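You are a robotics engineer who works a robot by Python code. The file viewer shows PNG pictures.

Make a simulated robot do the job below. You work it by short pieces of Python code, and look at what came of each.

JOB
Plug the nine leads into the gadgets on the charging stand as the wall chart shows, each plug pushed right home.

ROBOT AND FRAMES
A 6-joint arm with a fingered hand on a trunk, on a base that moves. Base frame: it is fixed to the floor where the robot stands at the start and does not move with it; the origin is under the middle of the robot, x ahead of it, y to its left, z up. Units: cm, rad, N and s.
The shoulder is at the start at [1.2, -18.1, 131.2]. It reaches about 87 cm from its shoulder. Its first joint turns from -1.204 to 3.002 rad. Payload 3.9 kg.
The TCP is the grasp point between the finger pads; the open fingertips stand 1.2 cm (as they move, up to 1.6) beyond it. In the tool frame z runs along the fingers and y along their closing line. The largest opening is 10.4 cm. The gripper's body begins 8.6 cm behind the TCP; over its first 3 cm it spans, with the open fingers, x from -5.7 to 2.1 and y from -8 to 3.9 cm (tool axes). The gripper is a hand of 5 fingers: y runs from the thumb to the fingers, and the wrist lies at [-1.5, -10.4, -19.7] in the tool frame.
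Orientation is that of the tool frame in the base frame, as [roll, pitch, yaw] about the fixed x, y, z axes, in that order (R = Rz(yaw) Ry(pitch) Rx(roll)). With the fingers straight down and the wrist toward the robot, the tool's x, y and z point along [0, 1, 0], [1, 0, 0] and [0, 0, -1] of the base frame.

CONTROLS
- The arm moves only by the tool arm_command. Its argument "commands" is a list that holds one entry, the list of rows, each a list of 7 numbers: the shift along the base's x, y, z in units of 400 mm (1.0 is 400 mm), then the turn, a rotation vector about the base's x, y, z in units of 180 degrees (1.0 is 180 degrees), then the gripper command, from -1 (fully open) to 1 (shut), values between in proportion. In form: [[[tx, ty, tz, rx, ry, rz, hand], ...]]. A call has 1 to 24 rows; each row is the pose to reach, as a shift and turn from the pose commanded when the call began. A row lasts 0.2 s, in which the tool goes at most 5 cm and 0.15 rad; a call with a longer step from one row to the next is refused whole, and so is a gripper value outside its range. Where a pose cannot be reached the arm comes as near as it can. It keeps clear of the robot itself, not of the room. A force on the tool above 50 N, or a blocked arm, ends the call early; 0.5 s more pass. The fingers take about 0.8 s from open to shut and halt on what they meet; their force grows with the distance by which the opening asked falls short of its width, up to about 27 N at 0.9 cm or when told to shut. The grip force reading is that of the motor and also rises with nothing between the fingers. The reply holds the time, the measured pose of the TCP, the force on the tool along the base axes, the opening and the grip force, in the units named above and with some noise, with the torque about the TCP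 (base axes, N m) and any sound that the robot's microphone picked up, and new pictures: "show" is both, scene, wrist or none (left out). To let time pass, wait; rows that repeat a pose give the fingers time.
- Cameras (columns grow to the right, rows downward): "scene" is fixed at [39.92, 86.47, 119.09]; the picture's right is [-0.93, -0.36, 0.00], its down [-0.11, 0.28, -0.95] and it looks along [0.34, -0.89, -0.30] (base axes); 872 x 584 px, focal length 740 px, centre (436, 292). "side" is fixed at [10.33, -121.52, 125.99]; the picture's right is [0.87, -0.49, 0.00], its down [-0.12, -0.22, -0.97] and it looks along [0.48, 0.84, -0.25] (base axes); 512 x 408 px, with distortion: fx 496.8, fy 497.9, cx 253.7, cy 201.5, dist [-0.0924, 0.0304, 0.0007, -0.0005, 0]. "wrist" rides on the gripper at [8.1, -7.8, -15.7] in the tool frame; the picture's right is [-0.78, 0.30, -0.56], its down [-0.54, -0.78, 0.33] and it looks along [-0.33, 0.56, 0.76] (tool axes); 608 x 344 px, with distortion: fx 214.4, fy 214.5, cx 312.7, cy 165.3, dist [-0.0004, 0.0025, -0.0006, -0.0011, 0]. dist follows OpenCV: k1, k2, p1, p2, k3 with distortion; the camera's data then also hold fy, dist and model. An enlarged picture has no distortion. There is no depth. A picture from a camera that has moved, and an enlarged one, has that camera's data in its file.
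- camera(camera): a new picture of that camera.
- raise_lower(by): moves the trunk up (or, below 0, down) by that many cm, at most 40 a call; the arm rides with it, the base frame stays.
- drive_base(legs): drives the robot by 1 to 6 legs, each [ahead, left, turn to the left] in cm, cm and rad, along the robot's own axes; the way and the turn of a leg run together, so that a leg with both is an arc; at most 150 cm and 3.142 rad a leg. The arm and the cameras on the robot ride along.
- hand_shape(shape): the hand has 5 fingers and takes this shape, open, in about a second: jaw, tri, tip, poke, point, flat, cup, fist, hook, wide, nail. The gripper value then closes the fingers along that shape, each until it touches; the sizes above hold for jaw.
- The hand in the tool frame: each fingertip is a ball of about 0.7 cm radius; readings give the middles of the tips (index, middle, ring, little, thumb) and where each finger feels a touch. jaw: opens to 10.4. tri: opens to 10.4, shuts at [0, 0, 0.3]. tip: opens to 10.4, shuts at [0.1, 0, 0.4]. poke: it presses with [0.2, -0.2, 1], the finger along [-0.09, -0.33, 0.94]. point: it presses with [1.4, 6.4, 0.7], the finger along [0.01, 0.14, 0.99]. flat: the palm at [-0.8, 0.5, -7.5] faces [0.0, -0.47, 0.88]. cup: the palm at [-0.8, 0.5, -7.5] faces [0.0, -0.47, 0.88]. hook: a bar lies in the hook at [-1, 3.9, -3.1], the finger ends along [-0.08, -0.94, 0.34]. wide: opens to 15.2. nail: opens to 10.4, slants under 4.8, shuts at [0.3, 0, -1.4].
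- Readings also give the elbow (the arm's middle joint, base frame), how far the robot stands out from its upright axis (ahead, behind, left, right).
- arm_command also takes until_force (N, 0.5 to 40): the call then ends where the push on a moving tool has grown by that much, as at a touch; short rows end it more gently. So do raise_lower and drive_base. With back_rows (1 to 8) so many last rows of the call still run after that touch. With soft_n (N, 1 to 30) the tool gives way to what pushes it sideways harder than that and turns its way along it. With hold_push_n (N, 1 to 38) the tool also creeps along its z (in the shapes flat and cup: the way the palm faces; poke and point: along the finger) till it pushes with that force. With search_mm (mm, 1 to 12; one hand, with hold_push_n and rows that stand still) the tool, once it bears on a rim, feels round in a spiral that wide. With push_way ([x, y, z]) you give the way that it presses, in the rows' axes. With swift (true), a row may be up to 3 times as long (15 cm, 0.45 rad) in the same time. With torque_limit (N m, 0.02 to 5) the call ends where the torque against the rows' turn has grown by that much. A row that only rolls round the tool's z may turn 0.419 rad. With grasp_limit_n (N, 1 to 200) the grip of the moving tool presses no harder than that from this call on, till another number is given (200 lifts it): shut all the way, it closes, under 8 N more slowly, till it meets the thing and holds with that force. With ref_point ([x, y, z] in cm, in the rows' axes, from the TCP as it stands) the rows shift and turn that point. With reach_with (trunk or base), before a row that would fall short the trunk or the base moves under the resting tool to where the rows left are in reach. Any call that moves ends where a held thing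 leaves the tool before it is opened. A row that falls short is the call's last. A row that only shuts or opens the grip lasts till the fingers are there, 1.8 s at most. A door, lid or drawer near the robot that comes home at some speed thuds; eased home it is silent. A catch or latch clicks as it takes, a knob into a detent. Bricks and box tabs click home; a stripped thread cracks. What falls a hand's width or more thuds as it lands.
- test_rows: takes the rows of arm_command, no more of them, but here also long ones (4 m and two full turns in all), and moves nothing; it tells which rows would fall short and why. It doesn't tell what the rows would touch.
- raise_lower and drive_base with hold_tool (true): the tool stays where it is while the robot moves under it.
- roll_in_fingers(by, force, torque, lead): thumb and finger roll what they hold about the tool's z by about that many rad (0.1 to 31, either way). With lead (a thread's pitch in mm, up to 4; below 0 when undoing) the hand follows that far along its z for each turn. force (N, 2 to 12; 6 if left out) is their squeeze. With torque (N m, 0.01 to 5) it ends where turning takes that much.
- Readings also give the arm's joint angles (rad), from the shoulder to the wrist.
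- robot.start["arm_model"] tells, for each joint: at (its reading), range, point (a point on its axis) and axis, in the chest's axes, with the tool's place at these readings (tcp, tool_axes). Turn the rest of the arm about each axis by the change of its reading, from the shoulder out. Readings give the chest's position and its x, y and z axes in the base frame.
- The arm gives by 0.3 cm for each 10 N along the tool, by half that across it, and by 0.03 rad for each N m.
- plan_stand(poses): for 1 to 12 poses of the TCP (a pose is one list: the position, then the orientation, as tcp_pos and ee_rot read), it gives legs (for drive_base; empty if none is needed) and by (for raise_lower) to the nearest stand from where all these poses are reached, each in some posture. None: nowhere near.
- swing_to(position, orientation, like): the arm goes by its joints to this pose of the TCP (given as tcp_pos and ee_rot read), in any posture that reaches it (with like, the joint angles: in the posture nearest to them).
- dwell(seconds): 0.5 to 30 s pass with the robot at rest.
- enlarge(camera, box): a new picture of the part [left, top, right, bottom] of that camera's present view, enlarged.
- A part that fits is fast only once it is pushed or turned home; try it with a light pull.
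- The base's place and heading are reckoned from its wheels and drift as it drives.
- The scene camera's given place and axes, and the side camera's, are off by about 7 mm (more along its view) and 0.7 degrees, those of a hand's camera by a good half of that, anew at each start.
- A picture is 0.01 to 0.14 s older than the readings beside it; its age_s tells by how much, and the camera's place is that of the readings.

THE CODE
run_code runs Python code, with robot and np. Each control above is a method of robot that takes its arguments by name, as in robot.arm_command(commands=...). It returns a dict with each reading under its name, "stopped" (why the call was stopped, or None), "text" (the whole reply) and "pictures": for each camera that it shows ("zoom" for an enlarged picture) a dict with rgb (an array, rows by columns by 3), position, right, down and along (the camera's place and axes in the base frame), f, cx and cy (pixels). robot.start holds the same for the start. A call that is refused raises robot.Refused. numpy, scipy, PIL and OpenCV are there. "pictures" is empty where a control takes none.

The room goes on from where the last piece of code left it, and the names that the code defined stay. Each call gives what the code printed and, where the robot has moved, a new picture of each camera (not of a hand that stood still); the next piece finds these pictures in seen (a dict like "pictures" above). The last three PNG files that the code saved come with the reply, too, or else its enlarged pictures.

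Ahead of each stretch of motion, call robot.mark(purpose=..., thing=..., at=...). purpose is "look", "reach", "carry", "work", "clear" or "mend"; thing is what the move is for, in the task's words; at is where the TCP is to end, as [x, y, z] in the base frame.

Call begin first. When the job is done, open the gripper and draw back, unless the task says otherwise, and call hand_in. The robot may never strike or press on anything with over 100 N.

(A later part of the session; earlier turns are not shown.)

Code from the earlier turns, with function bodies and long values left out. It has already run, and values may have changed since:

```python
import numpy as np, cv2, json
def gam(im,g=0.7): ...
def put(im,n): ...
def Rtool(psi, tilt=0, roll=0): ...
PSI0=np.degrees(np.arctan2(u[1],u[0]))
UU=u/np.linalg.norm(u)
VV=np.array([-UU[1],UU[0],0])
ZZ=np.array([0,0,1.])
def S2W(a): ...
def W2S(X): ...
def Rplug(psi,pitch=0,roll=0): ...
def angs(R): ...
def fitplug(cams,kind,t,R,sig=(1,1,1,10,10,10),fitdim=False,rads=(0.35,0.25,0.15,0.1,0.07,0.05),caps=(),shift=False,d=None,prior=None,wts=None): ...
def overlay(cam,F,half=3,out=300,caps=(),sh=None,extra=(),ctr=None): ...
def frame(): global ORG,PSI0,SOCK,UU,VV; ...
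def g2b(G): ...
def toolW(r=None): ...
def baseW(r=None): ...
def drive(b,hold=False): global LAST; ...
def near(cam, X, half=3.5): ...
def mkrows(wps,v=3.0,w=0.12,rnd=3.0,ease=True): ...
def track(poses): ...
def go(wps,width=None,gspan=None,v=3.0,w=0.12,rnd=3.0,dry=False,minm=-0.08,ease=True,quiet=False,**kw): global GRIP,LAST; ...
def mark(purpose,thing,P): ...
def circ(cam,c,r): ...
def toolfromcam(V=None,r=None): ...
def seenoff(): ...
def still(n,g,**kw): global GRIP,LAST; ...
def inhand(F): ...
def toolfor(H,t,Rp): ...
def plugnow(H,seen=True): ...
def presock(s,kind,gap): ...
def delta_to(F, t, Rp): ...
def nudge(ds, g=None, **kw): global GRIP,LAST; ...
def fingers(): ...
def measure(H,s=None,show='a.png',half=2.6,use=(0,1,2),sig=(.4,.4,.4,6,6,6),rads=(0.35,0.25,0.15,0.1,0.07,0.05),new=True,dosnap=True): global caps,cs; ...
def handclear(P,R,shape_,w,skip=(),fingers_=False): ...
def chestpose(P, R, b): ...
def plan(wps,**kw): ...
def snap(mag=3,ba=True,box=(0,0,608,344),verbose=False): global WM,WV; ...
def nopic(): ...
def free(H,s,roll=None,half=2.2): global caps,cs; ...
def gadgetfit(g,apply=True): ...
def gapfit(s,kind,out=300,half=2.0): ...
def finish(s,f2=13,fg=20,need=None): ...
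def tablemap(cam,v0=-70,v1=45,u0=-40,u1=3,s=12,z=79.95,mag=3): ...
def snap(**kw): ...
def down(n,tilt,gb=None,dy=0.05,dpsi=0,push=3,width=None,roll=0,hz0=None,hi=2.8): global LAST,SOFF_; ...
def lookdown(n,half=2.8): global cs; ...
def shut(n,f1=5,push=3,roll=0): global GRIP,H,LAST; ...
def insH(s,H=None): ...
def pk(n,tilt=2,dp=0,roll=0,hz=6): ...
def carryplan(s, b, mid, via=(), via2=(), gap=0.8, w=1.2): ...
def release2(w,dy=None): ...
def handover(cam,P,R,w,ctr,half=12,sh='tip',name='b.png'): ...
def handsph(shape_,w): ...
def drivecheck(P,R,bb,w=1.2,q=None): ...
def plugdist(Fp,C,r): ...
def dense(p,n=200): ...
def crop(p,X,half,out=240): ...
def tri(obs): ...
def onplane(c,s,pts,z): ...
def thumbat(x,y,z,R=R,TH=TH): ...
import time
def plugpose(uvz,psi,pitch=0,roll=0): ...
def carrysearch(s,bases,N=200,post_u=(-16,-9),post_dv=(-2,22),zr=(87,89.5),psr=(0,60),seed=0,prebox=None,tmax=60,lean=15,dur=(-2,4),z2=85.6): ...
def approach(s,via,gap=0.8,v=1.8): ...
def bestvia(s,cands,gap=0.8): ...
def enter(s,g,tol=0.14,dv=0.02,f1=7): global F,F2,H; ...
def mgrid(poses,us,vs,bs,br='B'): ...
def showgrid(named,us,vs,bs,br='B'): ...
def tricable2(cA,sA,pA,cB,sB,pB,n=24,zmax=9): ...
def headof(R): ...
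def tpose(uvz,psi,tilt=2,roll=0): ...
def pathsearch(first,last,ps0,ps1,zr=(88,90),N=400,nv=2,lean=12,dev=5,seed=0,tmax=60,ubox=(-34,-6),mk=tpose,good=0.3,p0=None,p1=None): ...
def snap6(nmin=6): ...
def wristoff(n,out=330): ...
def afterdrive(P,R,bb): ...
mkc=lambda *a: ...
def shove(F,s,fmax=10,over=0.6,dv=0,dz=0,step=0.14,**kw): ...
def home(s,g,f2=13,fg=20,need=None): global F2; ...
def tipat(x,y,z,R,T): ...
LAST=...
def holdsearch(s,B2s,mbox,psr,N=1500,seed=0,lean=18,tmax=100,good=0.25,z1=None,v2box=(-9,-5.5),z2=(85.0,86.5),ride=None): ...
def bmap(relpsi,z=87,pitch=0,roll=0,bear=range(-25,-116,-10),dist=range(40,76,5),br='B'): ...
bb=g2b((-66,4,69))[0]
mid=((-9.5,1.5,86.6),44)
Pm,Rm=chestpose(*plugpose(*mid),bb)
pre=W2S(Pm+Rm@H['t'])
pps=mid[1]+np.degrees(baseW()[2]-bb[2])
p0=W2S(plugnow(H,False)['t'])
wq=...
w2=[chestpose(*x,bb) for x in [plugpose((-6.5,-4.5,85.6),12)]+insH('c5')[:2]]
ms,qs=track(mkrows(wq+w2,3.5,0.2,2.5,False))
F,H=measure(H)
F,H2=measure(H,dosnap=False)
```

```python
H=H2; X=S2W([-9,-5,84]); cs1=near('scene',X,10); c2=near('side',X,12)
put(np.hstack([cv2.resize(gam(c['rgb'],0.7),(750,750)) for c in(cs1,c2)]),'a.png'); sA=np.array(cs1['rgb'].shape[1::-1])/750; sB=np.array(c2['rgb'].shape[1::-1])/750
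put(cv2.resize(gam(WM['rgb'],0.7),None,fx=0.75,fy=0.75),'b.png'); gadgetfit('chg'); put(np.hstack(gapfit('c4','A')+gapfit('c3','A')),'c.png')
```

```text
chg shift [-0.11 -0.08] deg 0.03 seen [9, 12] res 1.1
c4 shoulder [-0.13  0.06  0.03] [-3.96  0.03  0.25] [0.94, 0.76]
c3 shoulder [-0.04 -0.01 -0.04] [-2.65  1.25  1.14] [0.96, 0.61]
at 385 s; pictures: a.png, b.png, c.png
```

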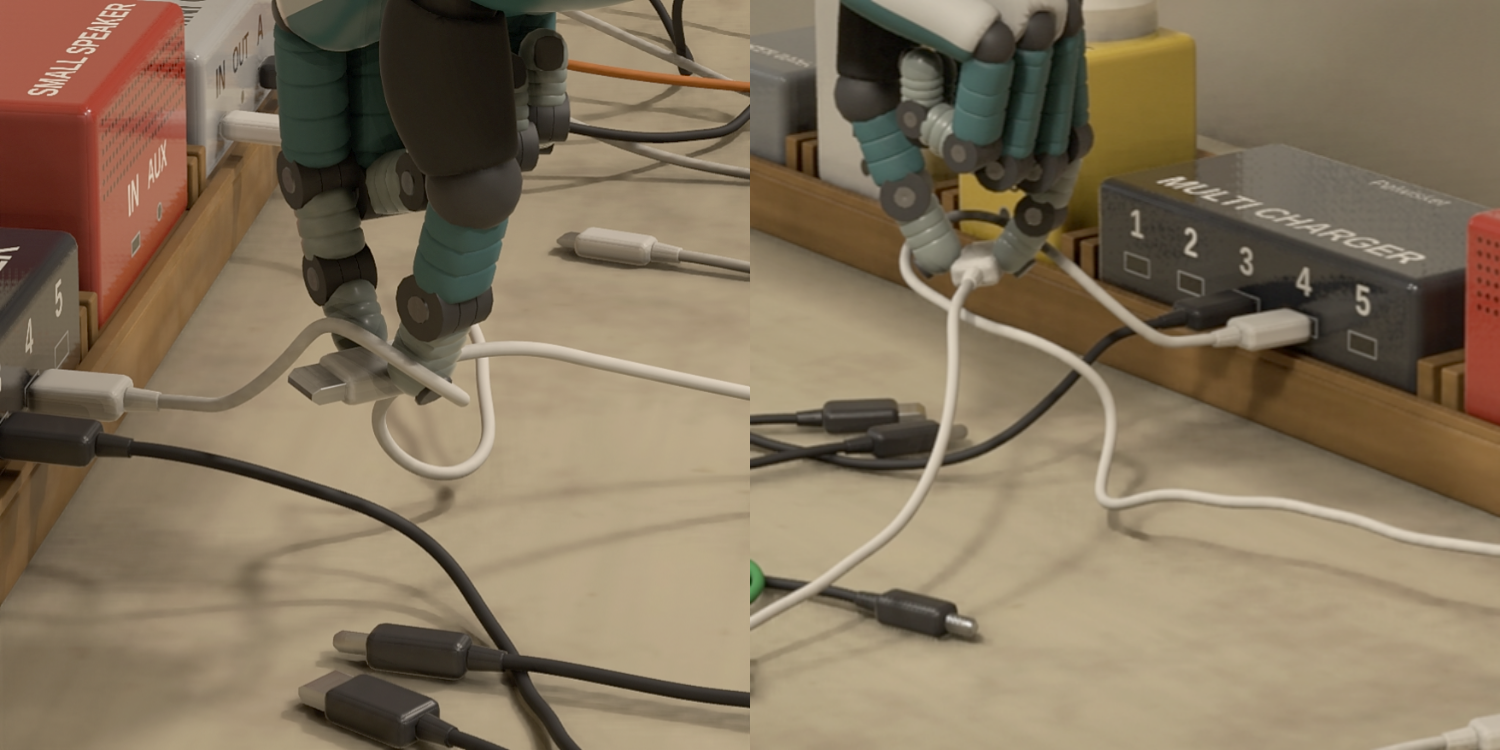

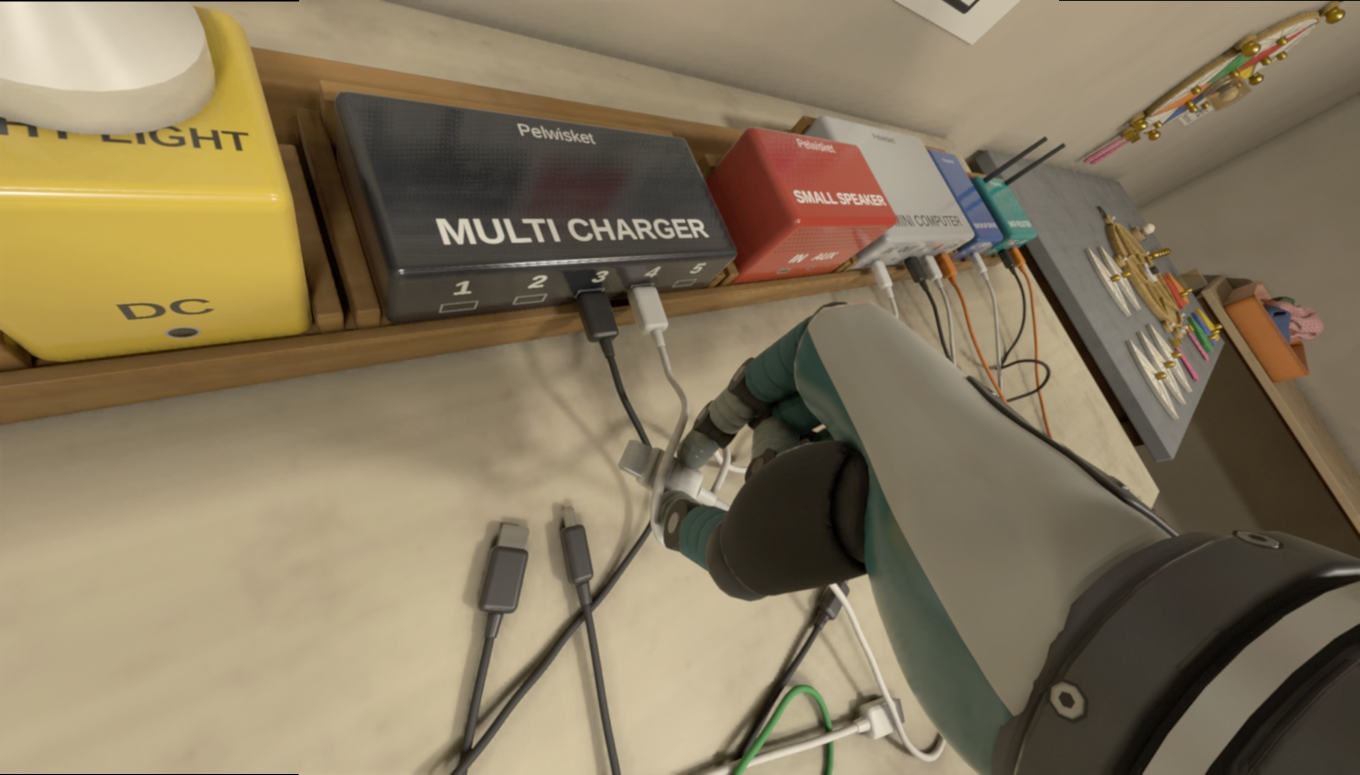

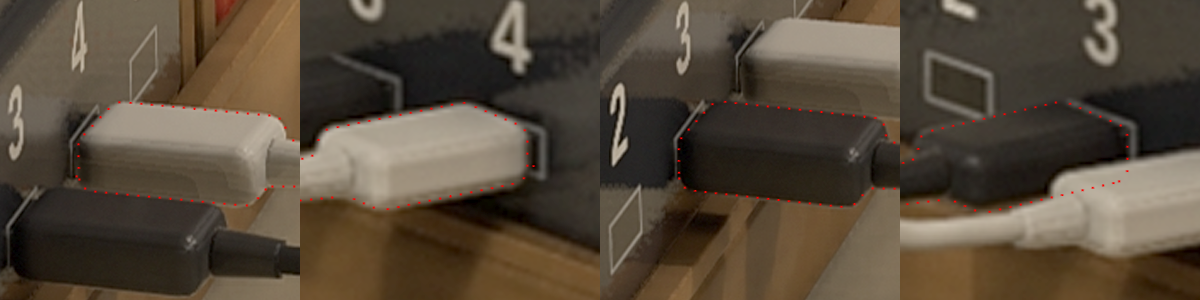

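```python
so=seenoff(); cands=[]
for ps_ in(25,35):
    for pt in(-15,-25):
        for v_ in(-2,-4):
            w=[plugpose((-11.5,0.3,85.6),42,pt,-8),plugpose((-17,v_,85.2),ps_,pt,-8)]; ms,qs=track(mkrows(w,2,0.12,2)); cands.append((ms.min(),ps_,pt,v_,w)); print(ps_,pt,v_,ms.min().round(2))
nopic()
```

```text
25 -15 -2 0.26
25 -15 -4 0.31
25 -25 -2 0.1
25 -25 -4 0.13
35 -15 -2 0.29
35 -15 -4 0.32
35 -25 -2 0.12
35 -25 -4 0.14
at 385 s; pictures: z.png
```

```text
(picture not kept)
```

```python
w=[plugpose((-11.5,0.3,85.6),42,-17,-8),plugpose((-17,-4,85.2),30,-15,-8)]
mark('mend','back out of the white cord caught on the hand',w[-1][0])
go(w,v=1.3,w=0.1,rnd=1.5,quiet=True); snap6(); F,H2=measure(H,dosnap=False)
X=S2W([-11,-6,84]); cs1=near('scene',X,10); c2=near('side',X,12)
put(np.hstack([cv2.resize(gam(c['rgb'],0.7),(750,750)) for c in(cs1,c2)]),'b.png'); sA=np.array(cs1['rgb'].shape[1::-1])/750; sB=np.array(c2['rgb'].shape[1::-1])/750
```

```text
off target [ 0.82  0.67 -0.05] [-0.14  0.3   1.6 ]
landmarks 13 err mrad [0.25 0.73] base [-65.95   4.49] 69.3 n [ 0.06  0.02 -0.05] [-0.07 -0.01  0.02]
plug [-16.23  -3.17  85.25] yaw,pitch,roll [ 29.05 -19.4   -2.55] q [0.04, 0.14, 0.15] | in hand [1.7  0.08 0.75] moved [ 0.06 -0.03 -0.05] [ 6.03  4.38 -2.06]
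at 388 s; pictures: scene, wrist, side, a.png, b.png
```

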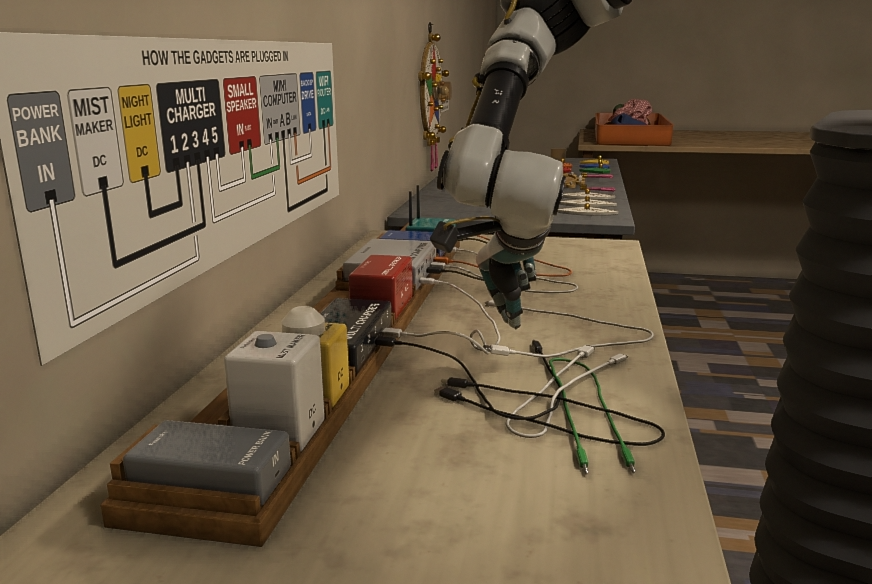

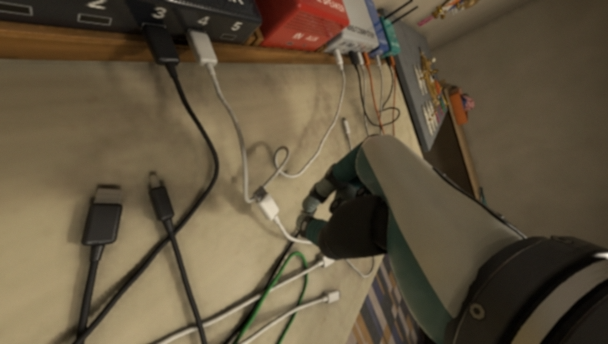

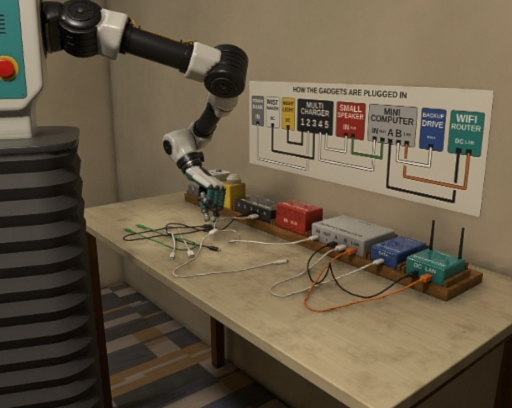

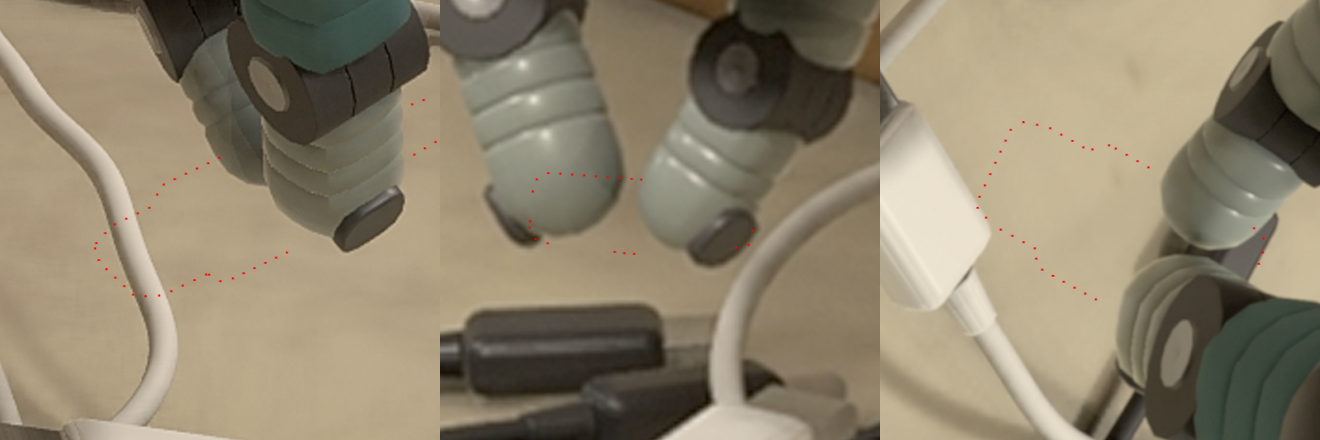

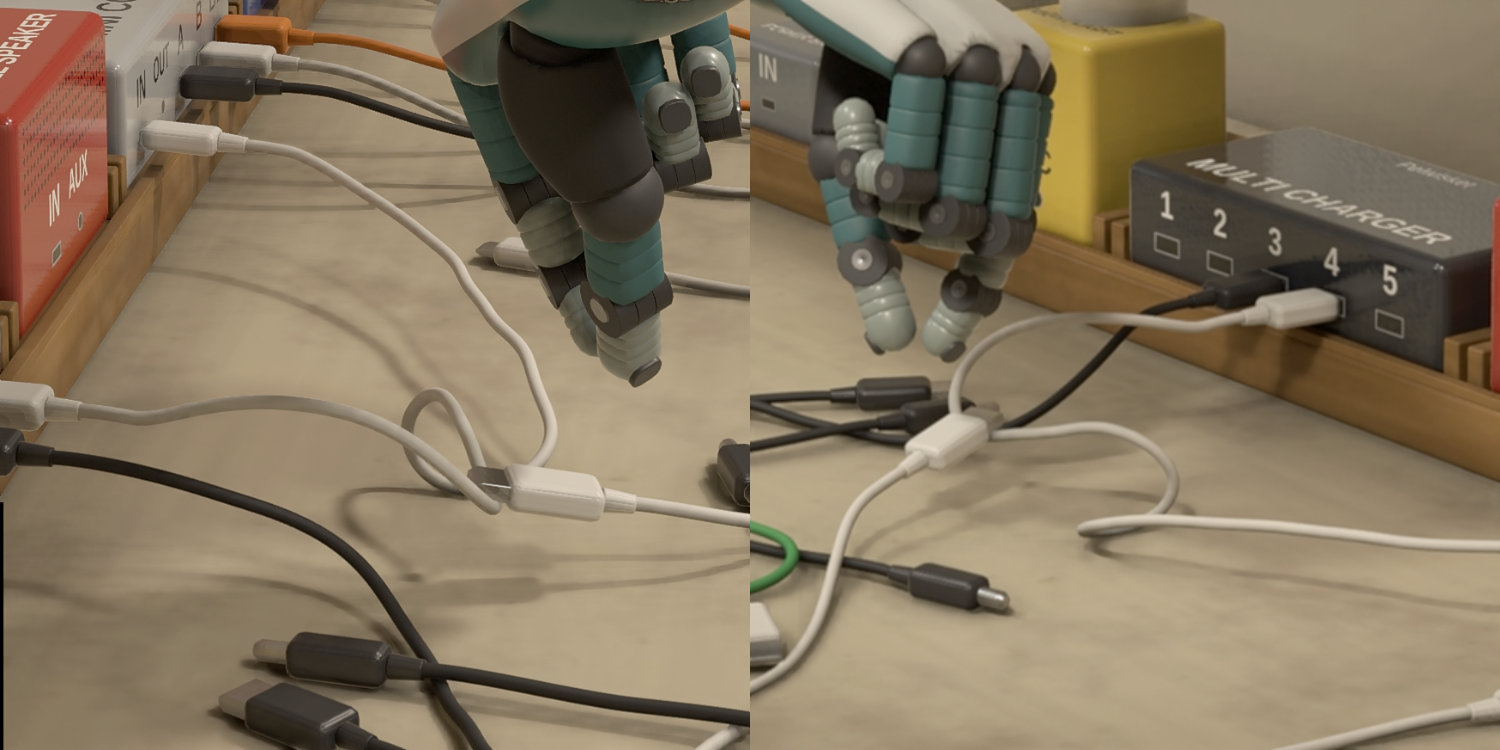

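```python
print(LAST['stopped'],[l for l in LAST['text'].split('\n') if l.startswith('heard')])
def pt2(pa,pb): return tri([(cs1,*(np.array(pa)*sA)),(c2,*(np.array(pb)*sB))])
Xb,e=pt2((618,503),(165,463)); Xs,e2=pt2((510,488),(222,425)); print(W2S(Xb),e,W2S(Xs),e2)
d=Xs-Xb; d/=np.linalg.norm(d); ps=np.degrees(np.arctan2(d[1],d[0])); pt=np.degrees(np.arcsin(d[2])); print(ps-PSI0,pt)
X=Xs-d*1.0; cs=[near('scene',X,4.2),near('side',X,4.2),near('wrist',X,4.2)]; caps=fingers(); res=[]
for dy in(-8,0,8):
    for r_ in(-20,0,20):
        Fx=fitplug(cs,'A',Xs,Rplug(ps+dy,pt,r_),sig=np.array((.6,.6,.6,15,12,15)),caps=caps,shift=0.015,rads=(0.35,0.25,0.15,0.1,0.07,0.05)); res.append(Fx)
res.sort(key=lambda f:-sum(f['q']))
for Fx in res[:3]: print(W2S(Fx['t']),angs(Fx['R'])-[PSI0,0,0],Fx['q'])
Fh=res[0]; put(np.hstack([overlay(c,Fh,3.2,440,caps=caps,ctr=X) for c in cs]),'a.png')
```

```text
stopped in row 11: the held thing left the tool; the commanded pose is now the measured one []
[-17.7   -3.9   81.73] [0.08, 0.08] [-14.96  -3.12  82.25] [0.06, 0.06]
15.748475117726398 10.43598385111515
[-14.91  -3.05  82.29] [15.23 10.57 -0.58] [0.91, 0.68, 0.82]
[-14.91  -3.05  82.29] [15.23 10.57 -0.62] [0.91, 0.68, 0.81]
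[-14.9   -3.05  82.29] [15.23 10.57 -0.58] [0.91, 0.68, 0.81]
at 388 s; pictures: a.png
```

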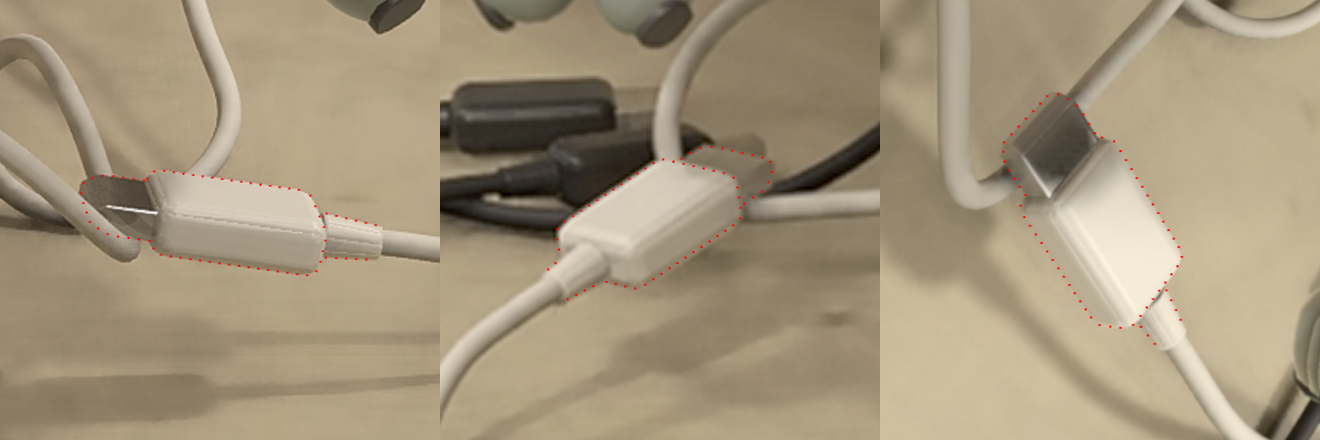

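```python
so=seenoff(); a=angs(Fh['R']); Rg_=Rtool(a[0],12,0); G=Fh['t']-Fh['R'][:,0]*1.7
Pg=G-Rg_@np.array([0.03,0,0.3]); P0,R0=toolW()
wps=[(Pg-Rg_[:,2]*2.2-so,Rg_),(Pg-so,Rg_)]; m,ac,hc=plan(wps,w=2.5); assert m>0.05
mark('mend','grip the slipped white USB-A plug again',Pg)
go(wps,width=2.5,gspan=(0.0,0.5),v=0.7,w=0.11,rnd=0.7,quiet=True)
def airlook(Fh,half=3.2):
    snap6(); X=Fh['t']-Fh['R'][:,0]*1.2; cs=[near('scene',X,4.2),near('side',X,4.2),near('wrist',X,4.2)]; caps=fingers()
    F_=fitplug(cs,Fh['kind'],Fh['t'],Fh['R'],sig=np.array((.3,.3,.3,6,6,8)),caps=caps,shift=0.015,rads=(0.25,0.15,0.1,0.07,0.05))
    print(W2S(F_['t']),angs(F_['R'])-[PSI0,0,0],F_['q'])
    P,R=toolfromcam(); T=np.array(LAST['fingertips'])[[0,4]]@R.T+P; print('tips in plug frame',((T-F_['t'])@F_['R']).ravel(),LAST.get('touch'))
    put(np.hstack([overlay(c,F_,half,440,caps=caps,ctr=X,extra=[circ(c,T[0],0.68),circ(c,T[1],0.78)]) for c in cs]),'a.png'); return F_
Fh2=airlook(Fh)
```

```text
rows 8 margin 0.26 at 7 arm clear 16.4 hand clear (3.84, -1, [0.1, 3.3, -2.1]) at 7 end q [-0.68  1.07  1.81 -2.6   1.58 -0.2 ]
   off target [0.01 0.16 0.21] [ 0.13 -0.07  0.07]
landmarks 12 err mrad [0.12 0.2 ] base [-65.97   4.57] 69.3 n [ 0.01  0.06 -0.09] [-0.02  0.02  0.02]
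[-14.91  -3.04  82.35] [15.16 11.03 -1.85] [0.77, 0.68, 0.81]
tips in plug frame [-1.58 -1.89 -0.14 -1.59  2.12  0.03] None
at 391 s; pictures: scene, wrist, side, a.png
```

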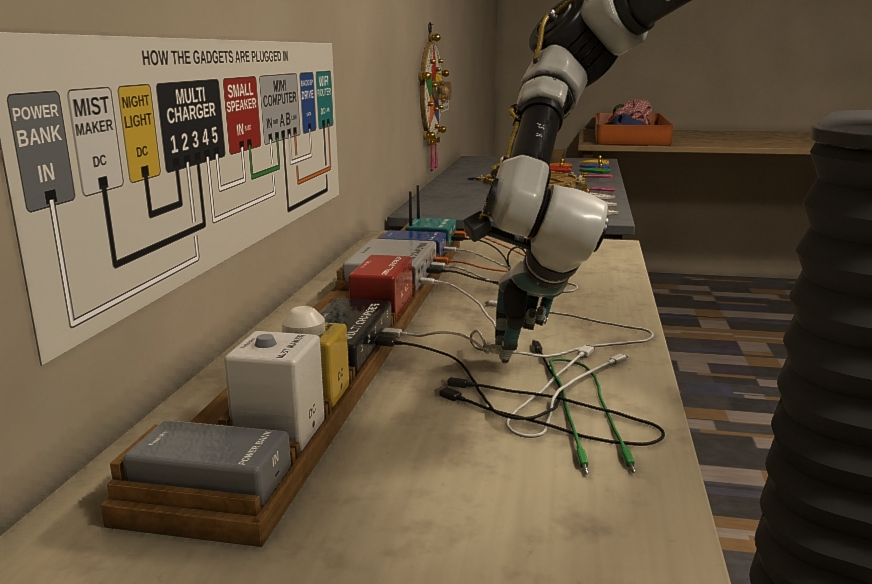

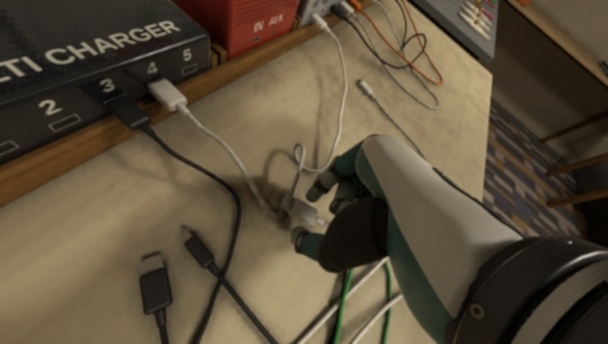

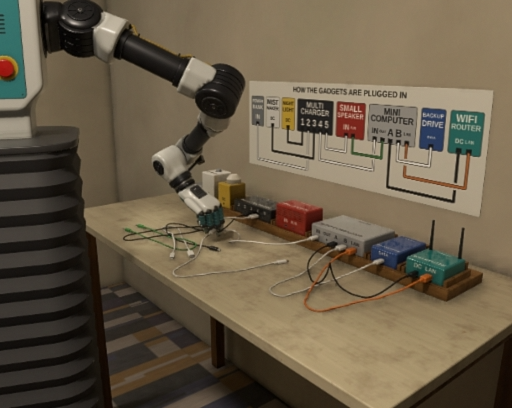

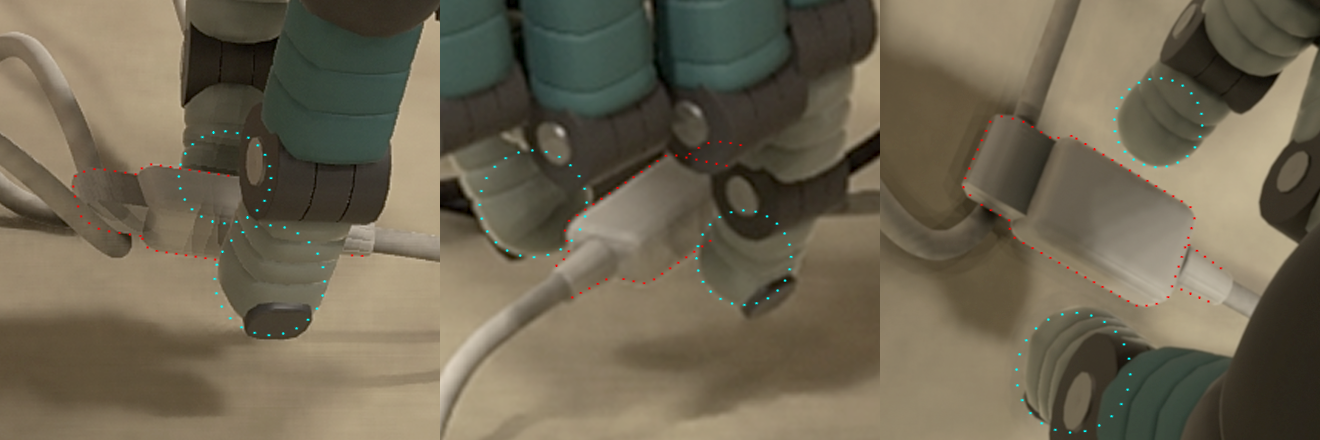

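```python
still(2,1.0,grasp_limit_n=11); H=inhand(Fh2); H['t'][1]=0.0; assert LAST['finger_force']>8
mark('carry','white lead: USB-A plug to charger 5',toolfor(H,presock('c5','A',0.8),Rplug(PSI0))[0])
w=[plugpose((-14.9,-3.0,84.2),14,10),plugpose((-14.3,-3.0,86.8),8,2)]; m,ac,hc=plan(w,w=1.2); assert m>0.05
go(w,v=1.2,w=0.1,rnd=1.0,quiet=True); snap6(); F,H=measure(H,dosnap=False)
X=S2W([-9,-8,84]); cs1=near('scene',X,10); c2=near('side',X,12)
put(np.hstack([cv2.resize(gam(c['rgb'],0.7),(750,750)) for c in(cs1,c2)]),'b.png'); sA=np.array(cs1['rgb'].shape[1::-1])/750; sB=np.array(c2['rgb'].shape[1::-1])/750
```

```text
{'clock': 392.1, 'stopped': None, 'tcp_pos': [64.37, -2.86, 82.81], 'ft_force': [-0.1, -0.5, 0.3], 'moment': [0.0, -0.01, -0.01], 'gripper_width': 1.2, 'finger_force': 10.7, 'joint angles': [-0.691, 1.084, 0.0, 1.822, -2.597, 1.585, -0.187]} tips [0.19, 1.21, 0.44] [-0.02, -1.36, 0.28]
    ['mean force: [0.06, 0.03, 0.17]', 'touch: [[0.06, 0.59, 0.36], -, -, -, [0.07, -0.9, 0.27]]', "joints allow a turn about the tool's z of: [1.745, -0.349]"]
   rows 5 margin 0.23 at 4 arm clear 16.8 hand clear (4.64, -1, [0.1, 2.7, -2.1]) at 0 end q [-0.86  1.48  1.76 -2.05  1.34 -0.11]
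   off target [ 0.   -0.2   0.06] [-0.05 -0.12  0.07]
landmarks 14 err mrad [0.15 0.43] base [-65.97   4.55] 69.3 n [-0.03 -0.06  0.02] [0.01 0.   0.03]
plug [-14.19  -3.11  86.82] yaw,pitch,roll [10.28  2.3   2.19] q [0.88, 0.85, 0.79] | in hand [ 1.61 -0.01  0.32] moved [ 0.02 -0.01 -0.04] [ 2.35 -0.17  2.11]
at 394 s; pictures: scene, wrist, side, a.png, b.png
```

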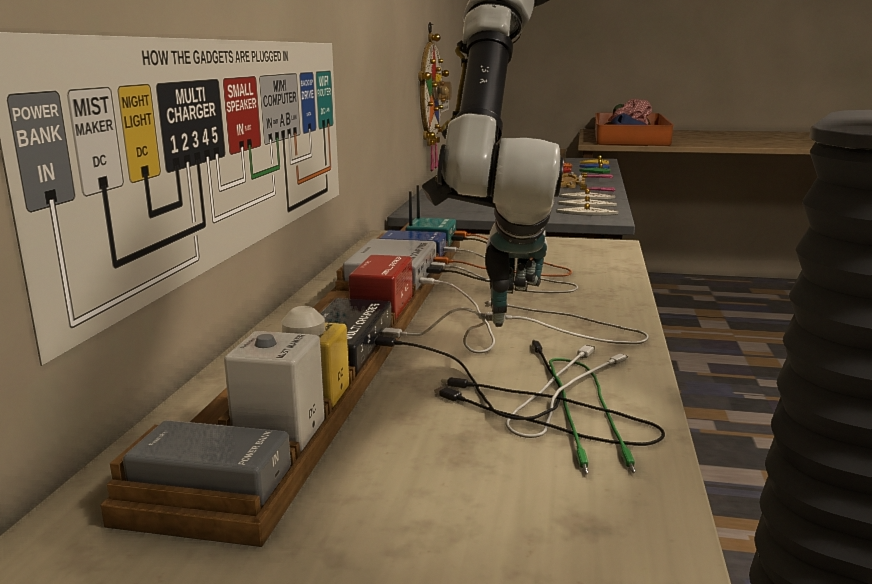

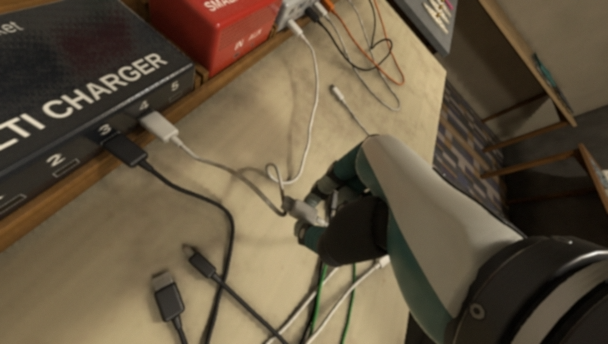

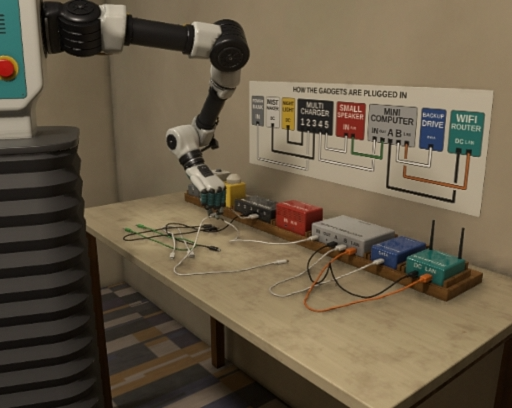

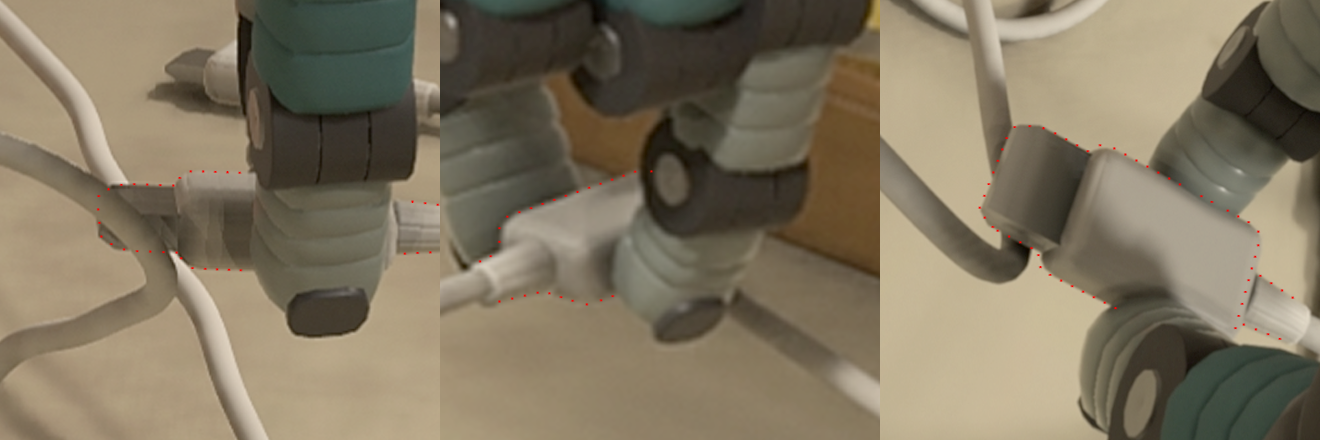

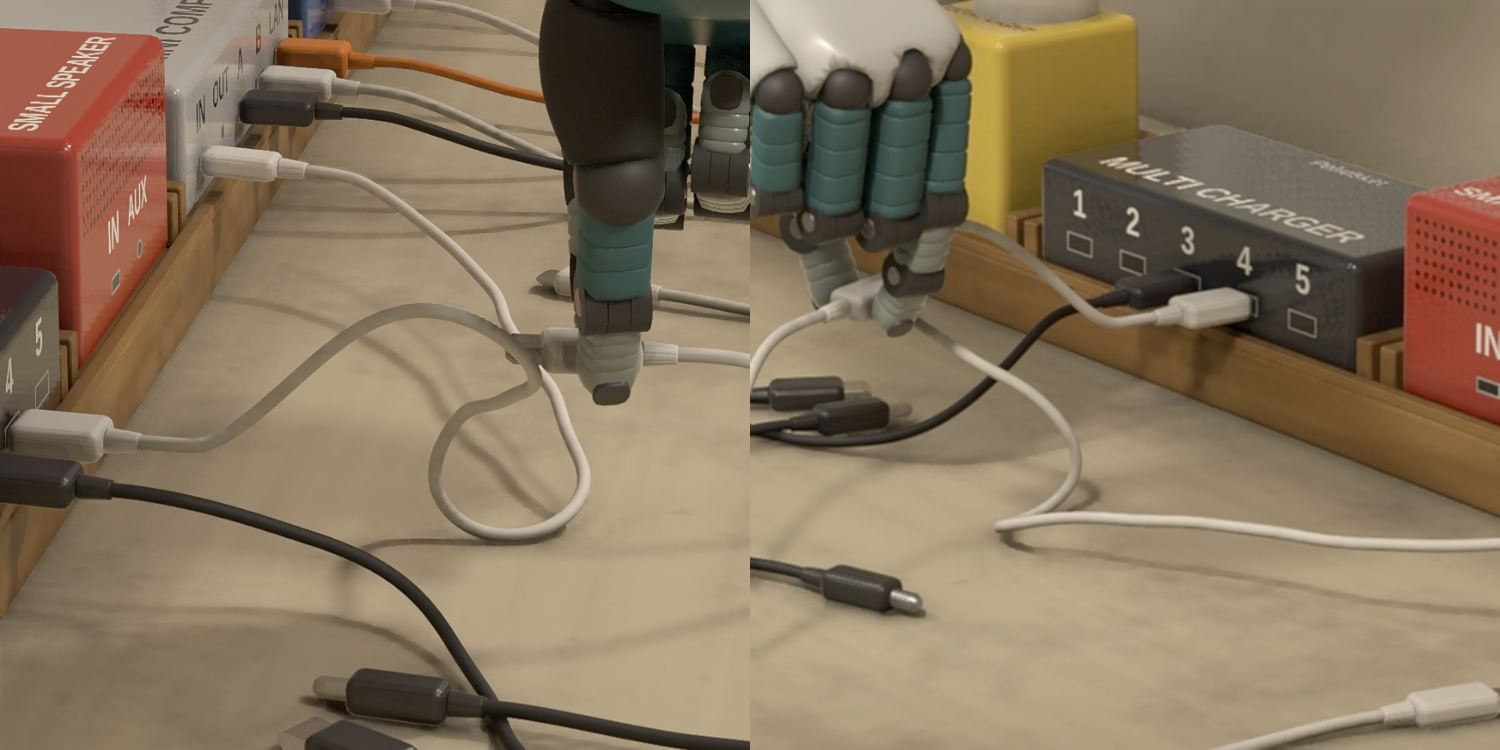

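```python
last=[plugpose((-2.6,-6.2,87.3),0),plugpose((-2.2,-6.2,85.0),0),toolfor(H,presock('c5','A',0.7),Rplug(PSI0))]
for b_ in last: print(track(mkrows([b_],3.5,0.2,2.5,False))[0][-1].round(2),handclear(*b_,'tip',1.2,fingers_=True))
wq=pathsearch([],last,10,0,zr=(89.3,90.5),nv=2,mk=plugpose,p0=(-20,-1,89),p1=(1,-5,89),good=0.2,dev=2.5,lean=14,N=500,ubox=(-16,-3),tmax=60)
plan(wq,w=1.2); ms,qs=track(mkrows(wq,2,0.12,2.0,False)); print(ms.round(2)); nopic()
```

```text
0.42 (2.92, 16, [0.0, -1.4, 0.3])
0.48 (0.97, 16, [0.0, -1.4, 0.3])
0.47 (0.23, 16, [0.0, -1.8, -0.7])
margin 0.0 [([-12.6, -2.2, 89.3], 7.0, -0.0, -1.0), ([-5.9, -3.7, 89.4], 3.0, 0.0, -5.0)]
   rows 11 margin -0.05 at 1 arm clear 9.1 hand clear (0.23, 16, [0.0, -1.8, -0.7]) at 10 end q [-0.4   1.17  1.14 -2.22  1.53 -0.65]
[-0.03  0.07  0.23  0.36  0.36  0.42  0.43  0.49  0.47]
at 394 s; pictures: z.png
```

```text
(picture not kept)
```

```python
for pt,ro,ps_ in((0,0,10),(0,0,-10),(-10,0,10),(10,0,10),(0,-12,10),(0,12,10)):
    print(pt,ro,ps_,[[round(track(mkrows([plugpose((u,v,z),ps_,pt,ro)],1.5,0.1,2.5,False))[0].min(),2) for u,v in((-14,-3),(-14,-1),(-12,-2),(-14,1))] for z in(88.3,89.5)])
nopic()
```

```text
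0 0 10 [[np.float64(-0.07), np.float64(0.29), np.float64(0.18), np.float64(0.29)], [np.int64(-9), np.float64(0.13), np.float64(-9.0), np.float64(0.25)]]
0 0 -10 [[np.float64(0.18), np.float64(0.28), np.float64(0.23), np.float64(0.21)], [np.float64(-9.0), np.float64(0.2), np.float64(0.13), np.float64(0.23)]]
-10 0 10 [[np.float64(-0.08), np.float64(0.22), np.float64(0.14), np.float64(0.23)], [np.int64(-9), np.float64(0.08), np.float64(-9.0), np.float64(0.22)]]
10 0 10 [[np.float64(0.22), np.float64(0.36), np.float64(0.27), np.float64(0.27)], [np.float64(-9.0), np.float64(0.22), np.float64(0.04), np.float64(0.29)]]
0 -12 10 [[np.float64(0.04), np.float64(-0.04), np.float64(0.03), np.float64(-0.11)], [np.float64(0.06), np.float64(-0.04), np.float64(0.03), np.float64(-0.12)]]
0 12 10 [[np.int64(-9), np.int64(-9), np.int64(-9), np.int64(-9)], [np.int64(-9), np.int64(-9), np.int64(-9), np.int64(-9)]]
at 394 s; pictures: z.png
```

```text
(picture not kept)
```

```python
def boxsearch(boxes,last,first=(),N=300,good=0.22,seed=0,tmax=60,mk=None):
    mk=mk or plugpose; rg=np.random.default_rng(seed); B=np.array(boxes,float); lo,hi=B[:,:,0],B[:,:,1]; best=None; t0=time.time()
    for i in range(N):
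        if time.time()-t0>tmax: break
        x=rg.uniform(lo,hi) if i<N//3 else np.clip(best[1]+rg.normal(0,0.15,lo.shape)*(hi-lo)*(rg.random(lo.shape)<0.4),lo,hi)
        w=list(first)+[mk(tuple(r[:3]),*r[3:]) for r in x]+list(last); ms,qs=track(mkrows(w,2.5,0.15,2.0,False)); sc=min(ms.min(),good)-0.001*np.abs(x[:,4:]).sum()
        if best is None or sc>best[0]: best=(sc,x,w,ms.min())
    print('margin',round(best[3],2),best[1].round(1).tolist()); return best[2]
wq=boxsearch([[(-14.5,-12.5),(-3,-1),(88.9,89.6),(-15,10),(-3,12),(-8,0)],[(-7,-4.5),(-6,-2),(88.9,89.6),(-10,5),(-3,10),(-8,0)]],last)
plan(wq,w=1.2); nopic()
```

```text
margin 0.26 [[-13.4, -1.1, 89.1, -12.1, 0.1, 0.0], [-7.0, -2.0, 88.9, 2.4, -0.4, 0.0]]
   rows 13 margin 0.2 at 0 arm clear 9.1 hand clear (0.23, 16, [0.0, -1.8, -0.7]) at 12 end q [-0.4   1.17  1.14 -2.22  1.53 -0.65]
at 394 s; pictures: z.png
```

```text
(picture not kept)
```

```python
go([plugpose((-13.8,-1.3,89.2),-10,0,0)],v=1.0,w=0.1,quiet=True)
X=S2W([-9,-6,85]); cs1=near('scene',X,10); c2=near('side',X,12)
put(np.hstack([cv2.resize(gam(c['rgb'],0.7),(750,750)) for c in(cs1,c2)]),'b.png'); sA=np.array(cs1['rgb'].shape[1::-1])/750; sB=np.array(c2['rgb'].shape[1::-1])/750
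```

```text
off target [-0.12  0.18 -0.13] [ 0.1   0.3  -0.09]
at 395 s; pictures: scene, wrist, side, b.png
```

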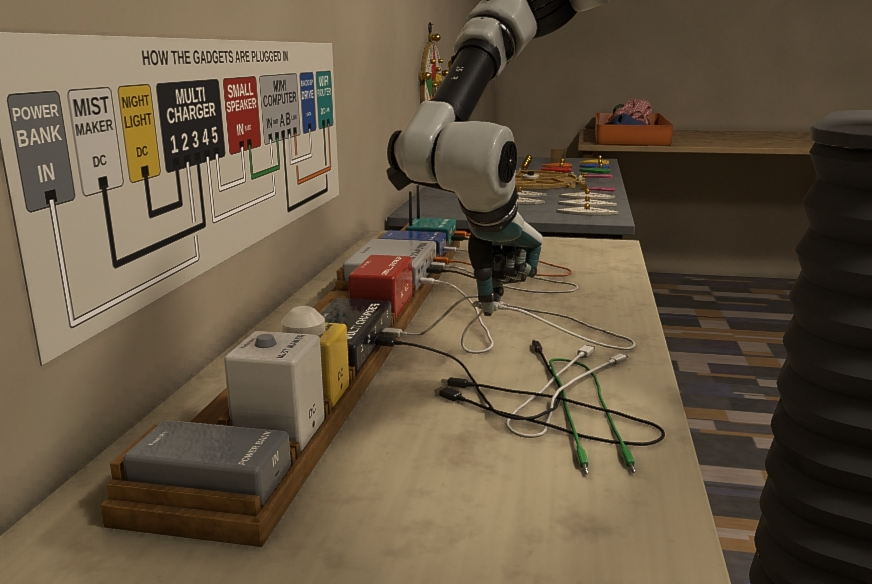

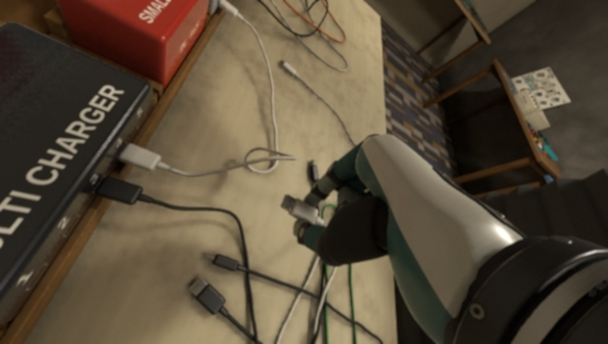

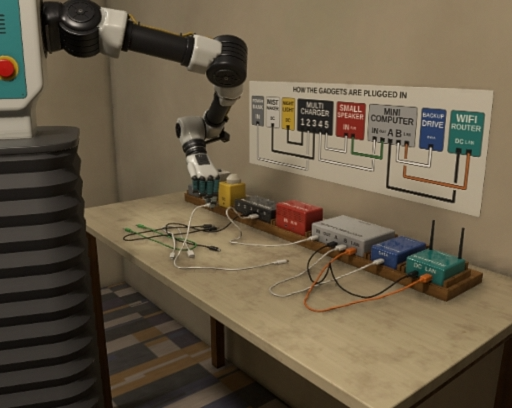

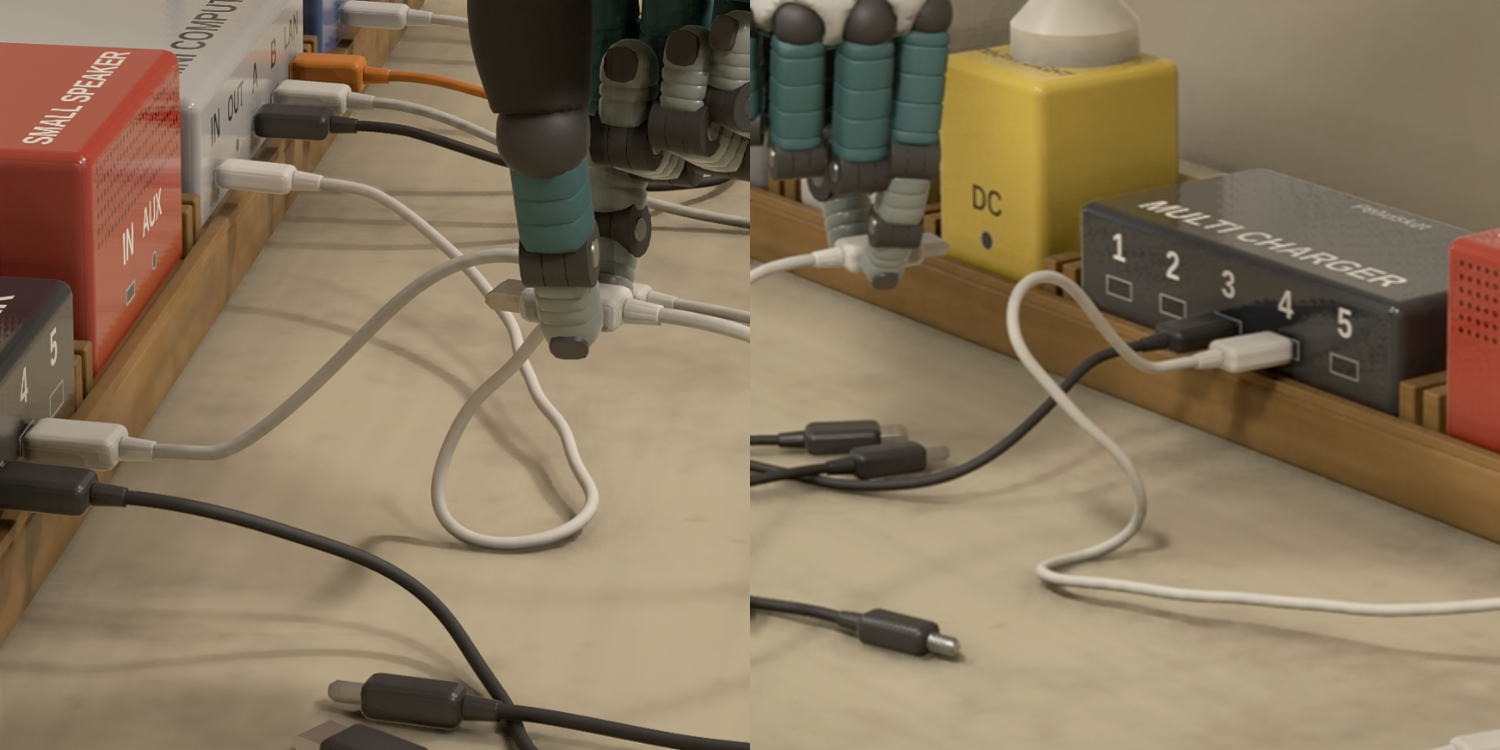

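```python
print(W2S(pt2((510,257),(295,276))[0]),W2S(pt2((230,447),(410,366))[0]))
approach('c5',[((-7.0,-2.0,88.9),2,0,0),((-2.6,-6.2,87.3),0),((-2.1,-6.2,85.0),0)],gap=0.7,v=1.4)
F,H=free(H,'c5')
```

```text
[-12.36  -6.12  88.71] [-5.51 -3.19 83.9 ]
   rows 11 margin 0.34 at 6 arm clear 9.8 hand clear (1.17, 16, [0.0, -1.4, 0.3]) at 10 end q [-0.34  1.19  1.18 -2.22  1.61 -0.63]
   off target [ 0.07 -0.06  0.03] [ 0.01 -0.28  0.34]
landmarks 12 err mrad [0.28 0.6 ] base [-65.95   4.54] 69.3 n [-0.09  0.09  0.01] [-0.   -0.14  0.03]
TIP u,v,z [-0.21  2.47  2.35] yaw,pitch,roll [-2.18  0.4   1.37] q [0.91, 0.93, 0.87] | in hand [1.6  0.09 0.32] [-0.57 -0.75  1.71]
at 398 s; pictures: scene, wrist, side, a.png
```

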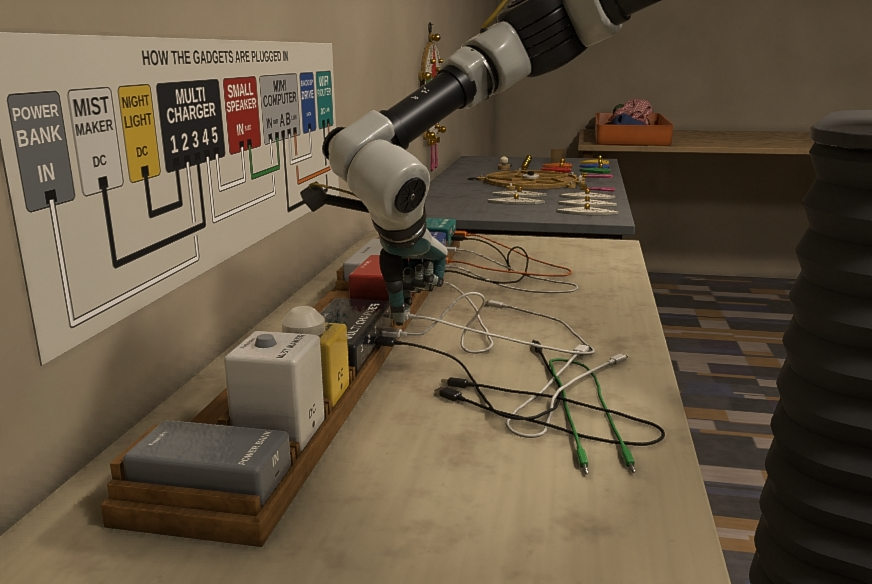

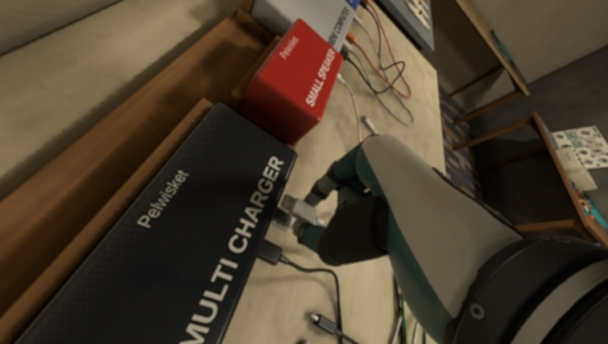

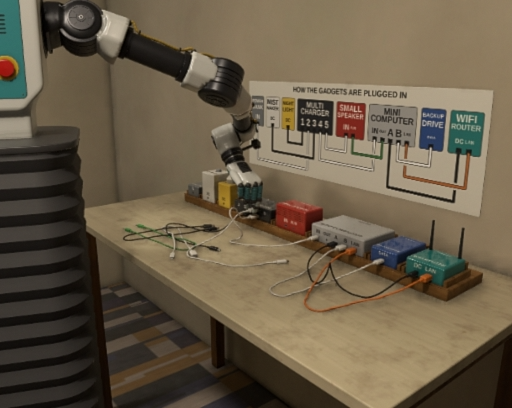

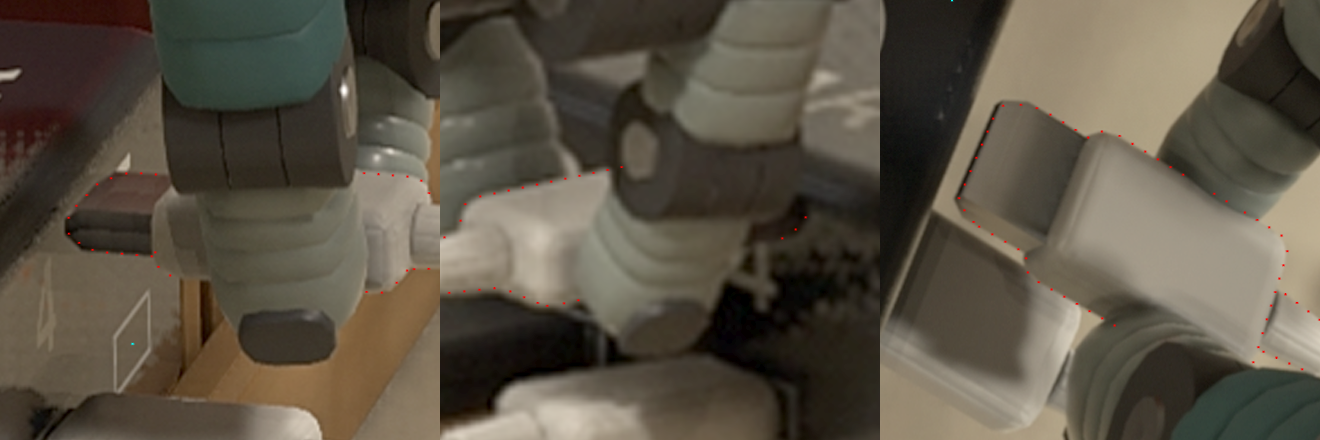

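```python
_so=seenoff
def seenoff():
    s=_so()
    if np.linalg.norm(s)>0.7: raise RuntimeError('stale wrist view '+str(s))
    return s
Rt=Rplug(PSI0); nl=0.92
w=[delta_to(F,SOCK['c5']-UU*(0.6+nl)+ZZ*1.7-VV*0.05,Rt),delta_to(F,SOCK['c5']-UU*(0.45+nl)-VV*0.03,Rt)]
m,ac,hc=plan(w,w=1.1)
mark('work','line up and push the white USB-A plug into charger 5',w[-1][0]+UU*1.4)
go(w,v=0.8,w=0.08,rnd=0.6,quiet=True); F,H=free(H,'c5'); print(LAST.get('touch'))
```

```text
rows 4 margin 0.41 at 0 arm clear 8.9 hand clear (0.19, 16, [0.0, -1.8, -0.7]) at 3 end q [-0.39  1.16  1.15 -2.27  1.55 -0.67]
   off target [ 0.04 -0.13  0.05] [-0.15  0.14 -0.02]
landmarks 11 err mrad [0.35 0.57] base [-65.93   4.56] 69.3 n [-0.05 -0.08  0.02] [-0.05 -0.14  0.12]
TIP u,v,z [-0.39 -0.06 -0.25] yaw,pitch,roll [ 0.48 -3.74  1.67] q [0.78, 0.98, 0.9] | in hand [1.59 0.06 0.41] [ 0.12 -4.45  3.52]
[[0.09, 0.81, 0.39], None, None, None, [0.02, -0.86, 0.25]]
at 400 s; pictures: scene, wrist, side, a.png
```

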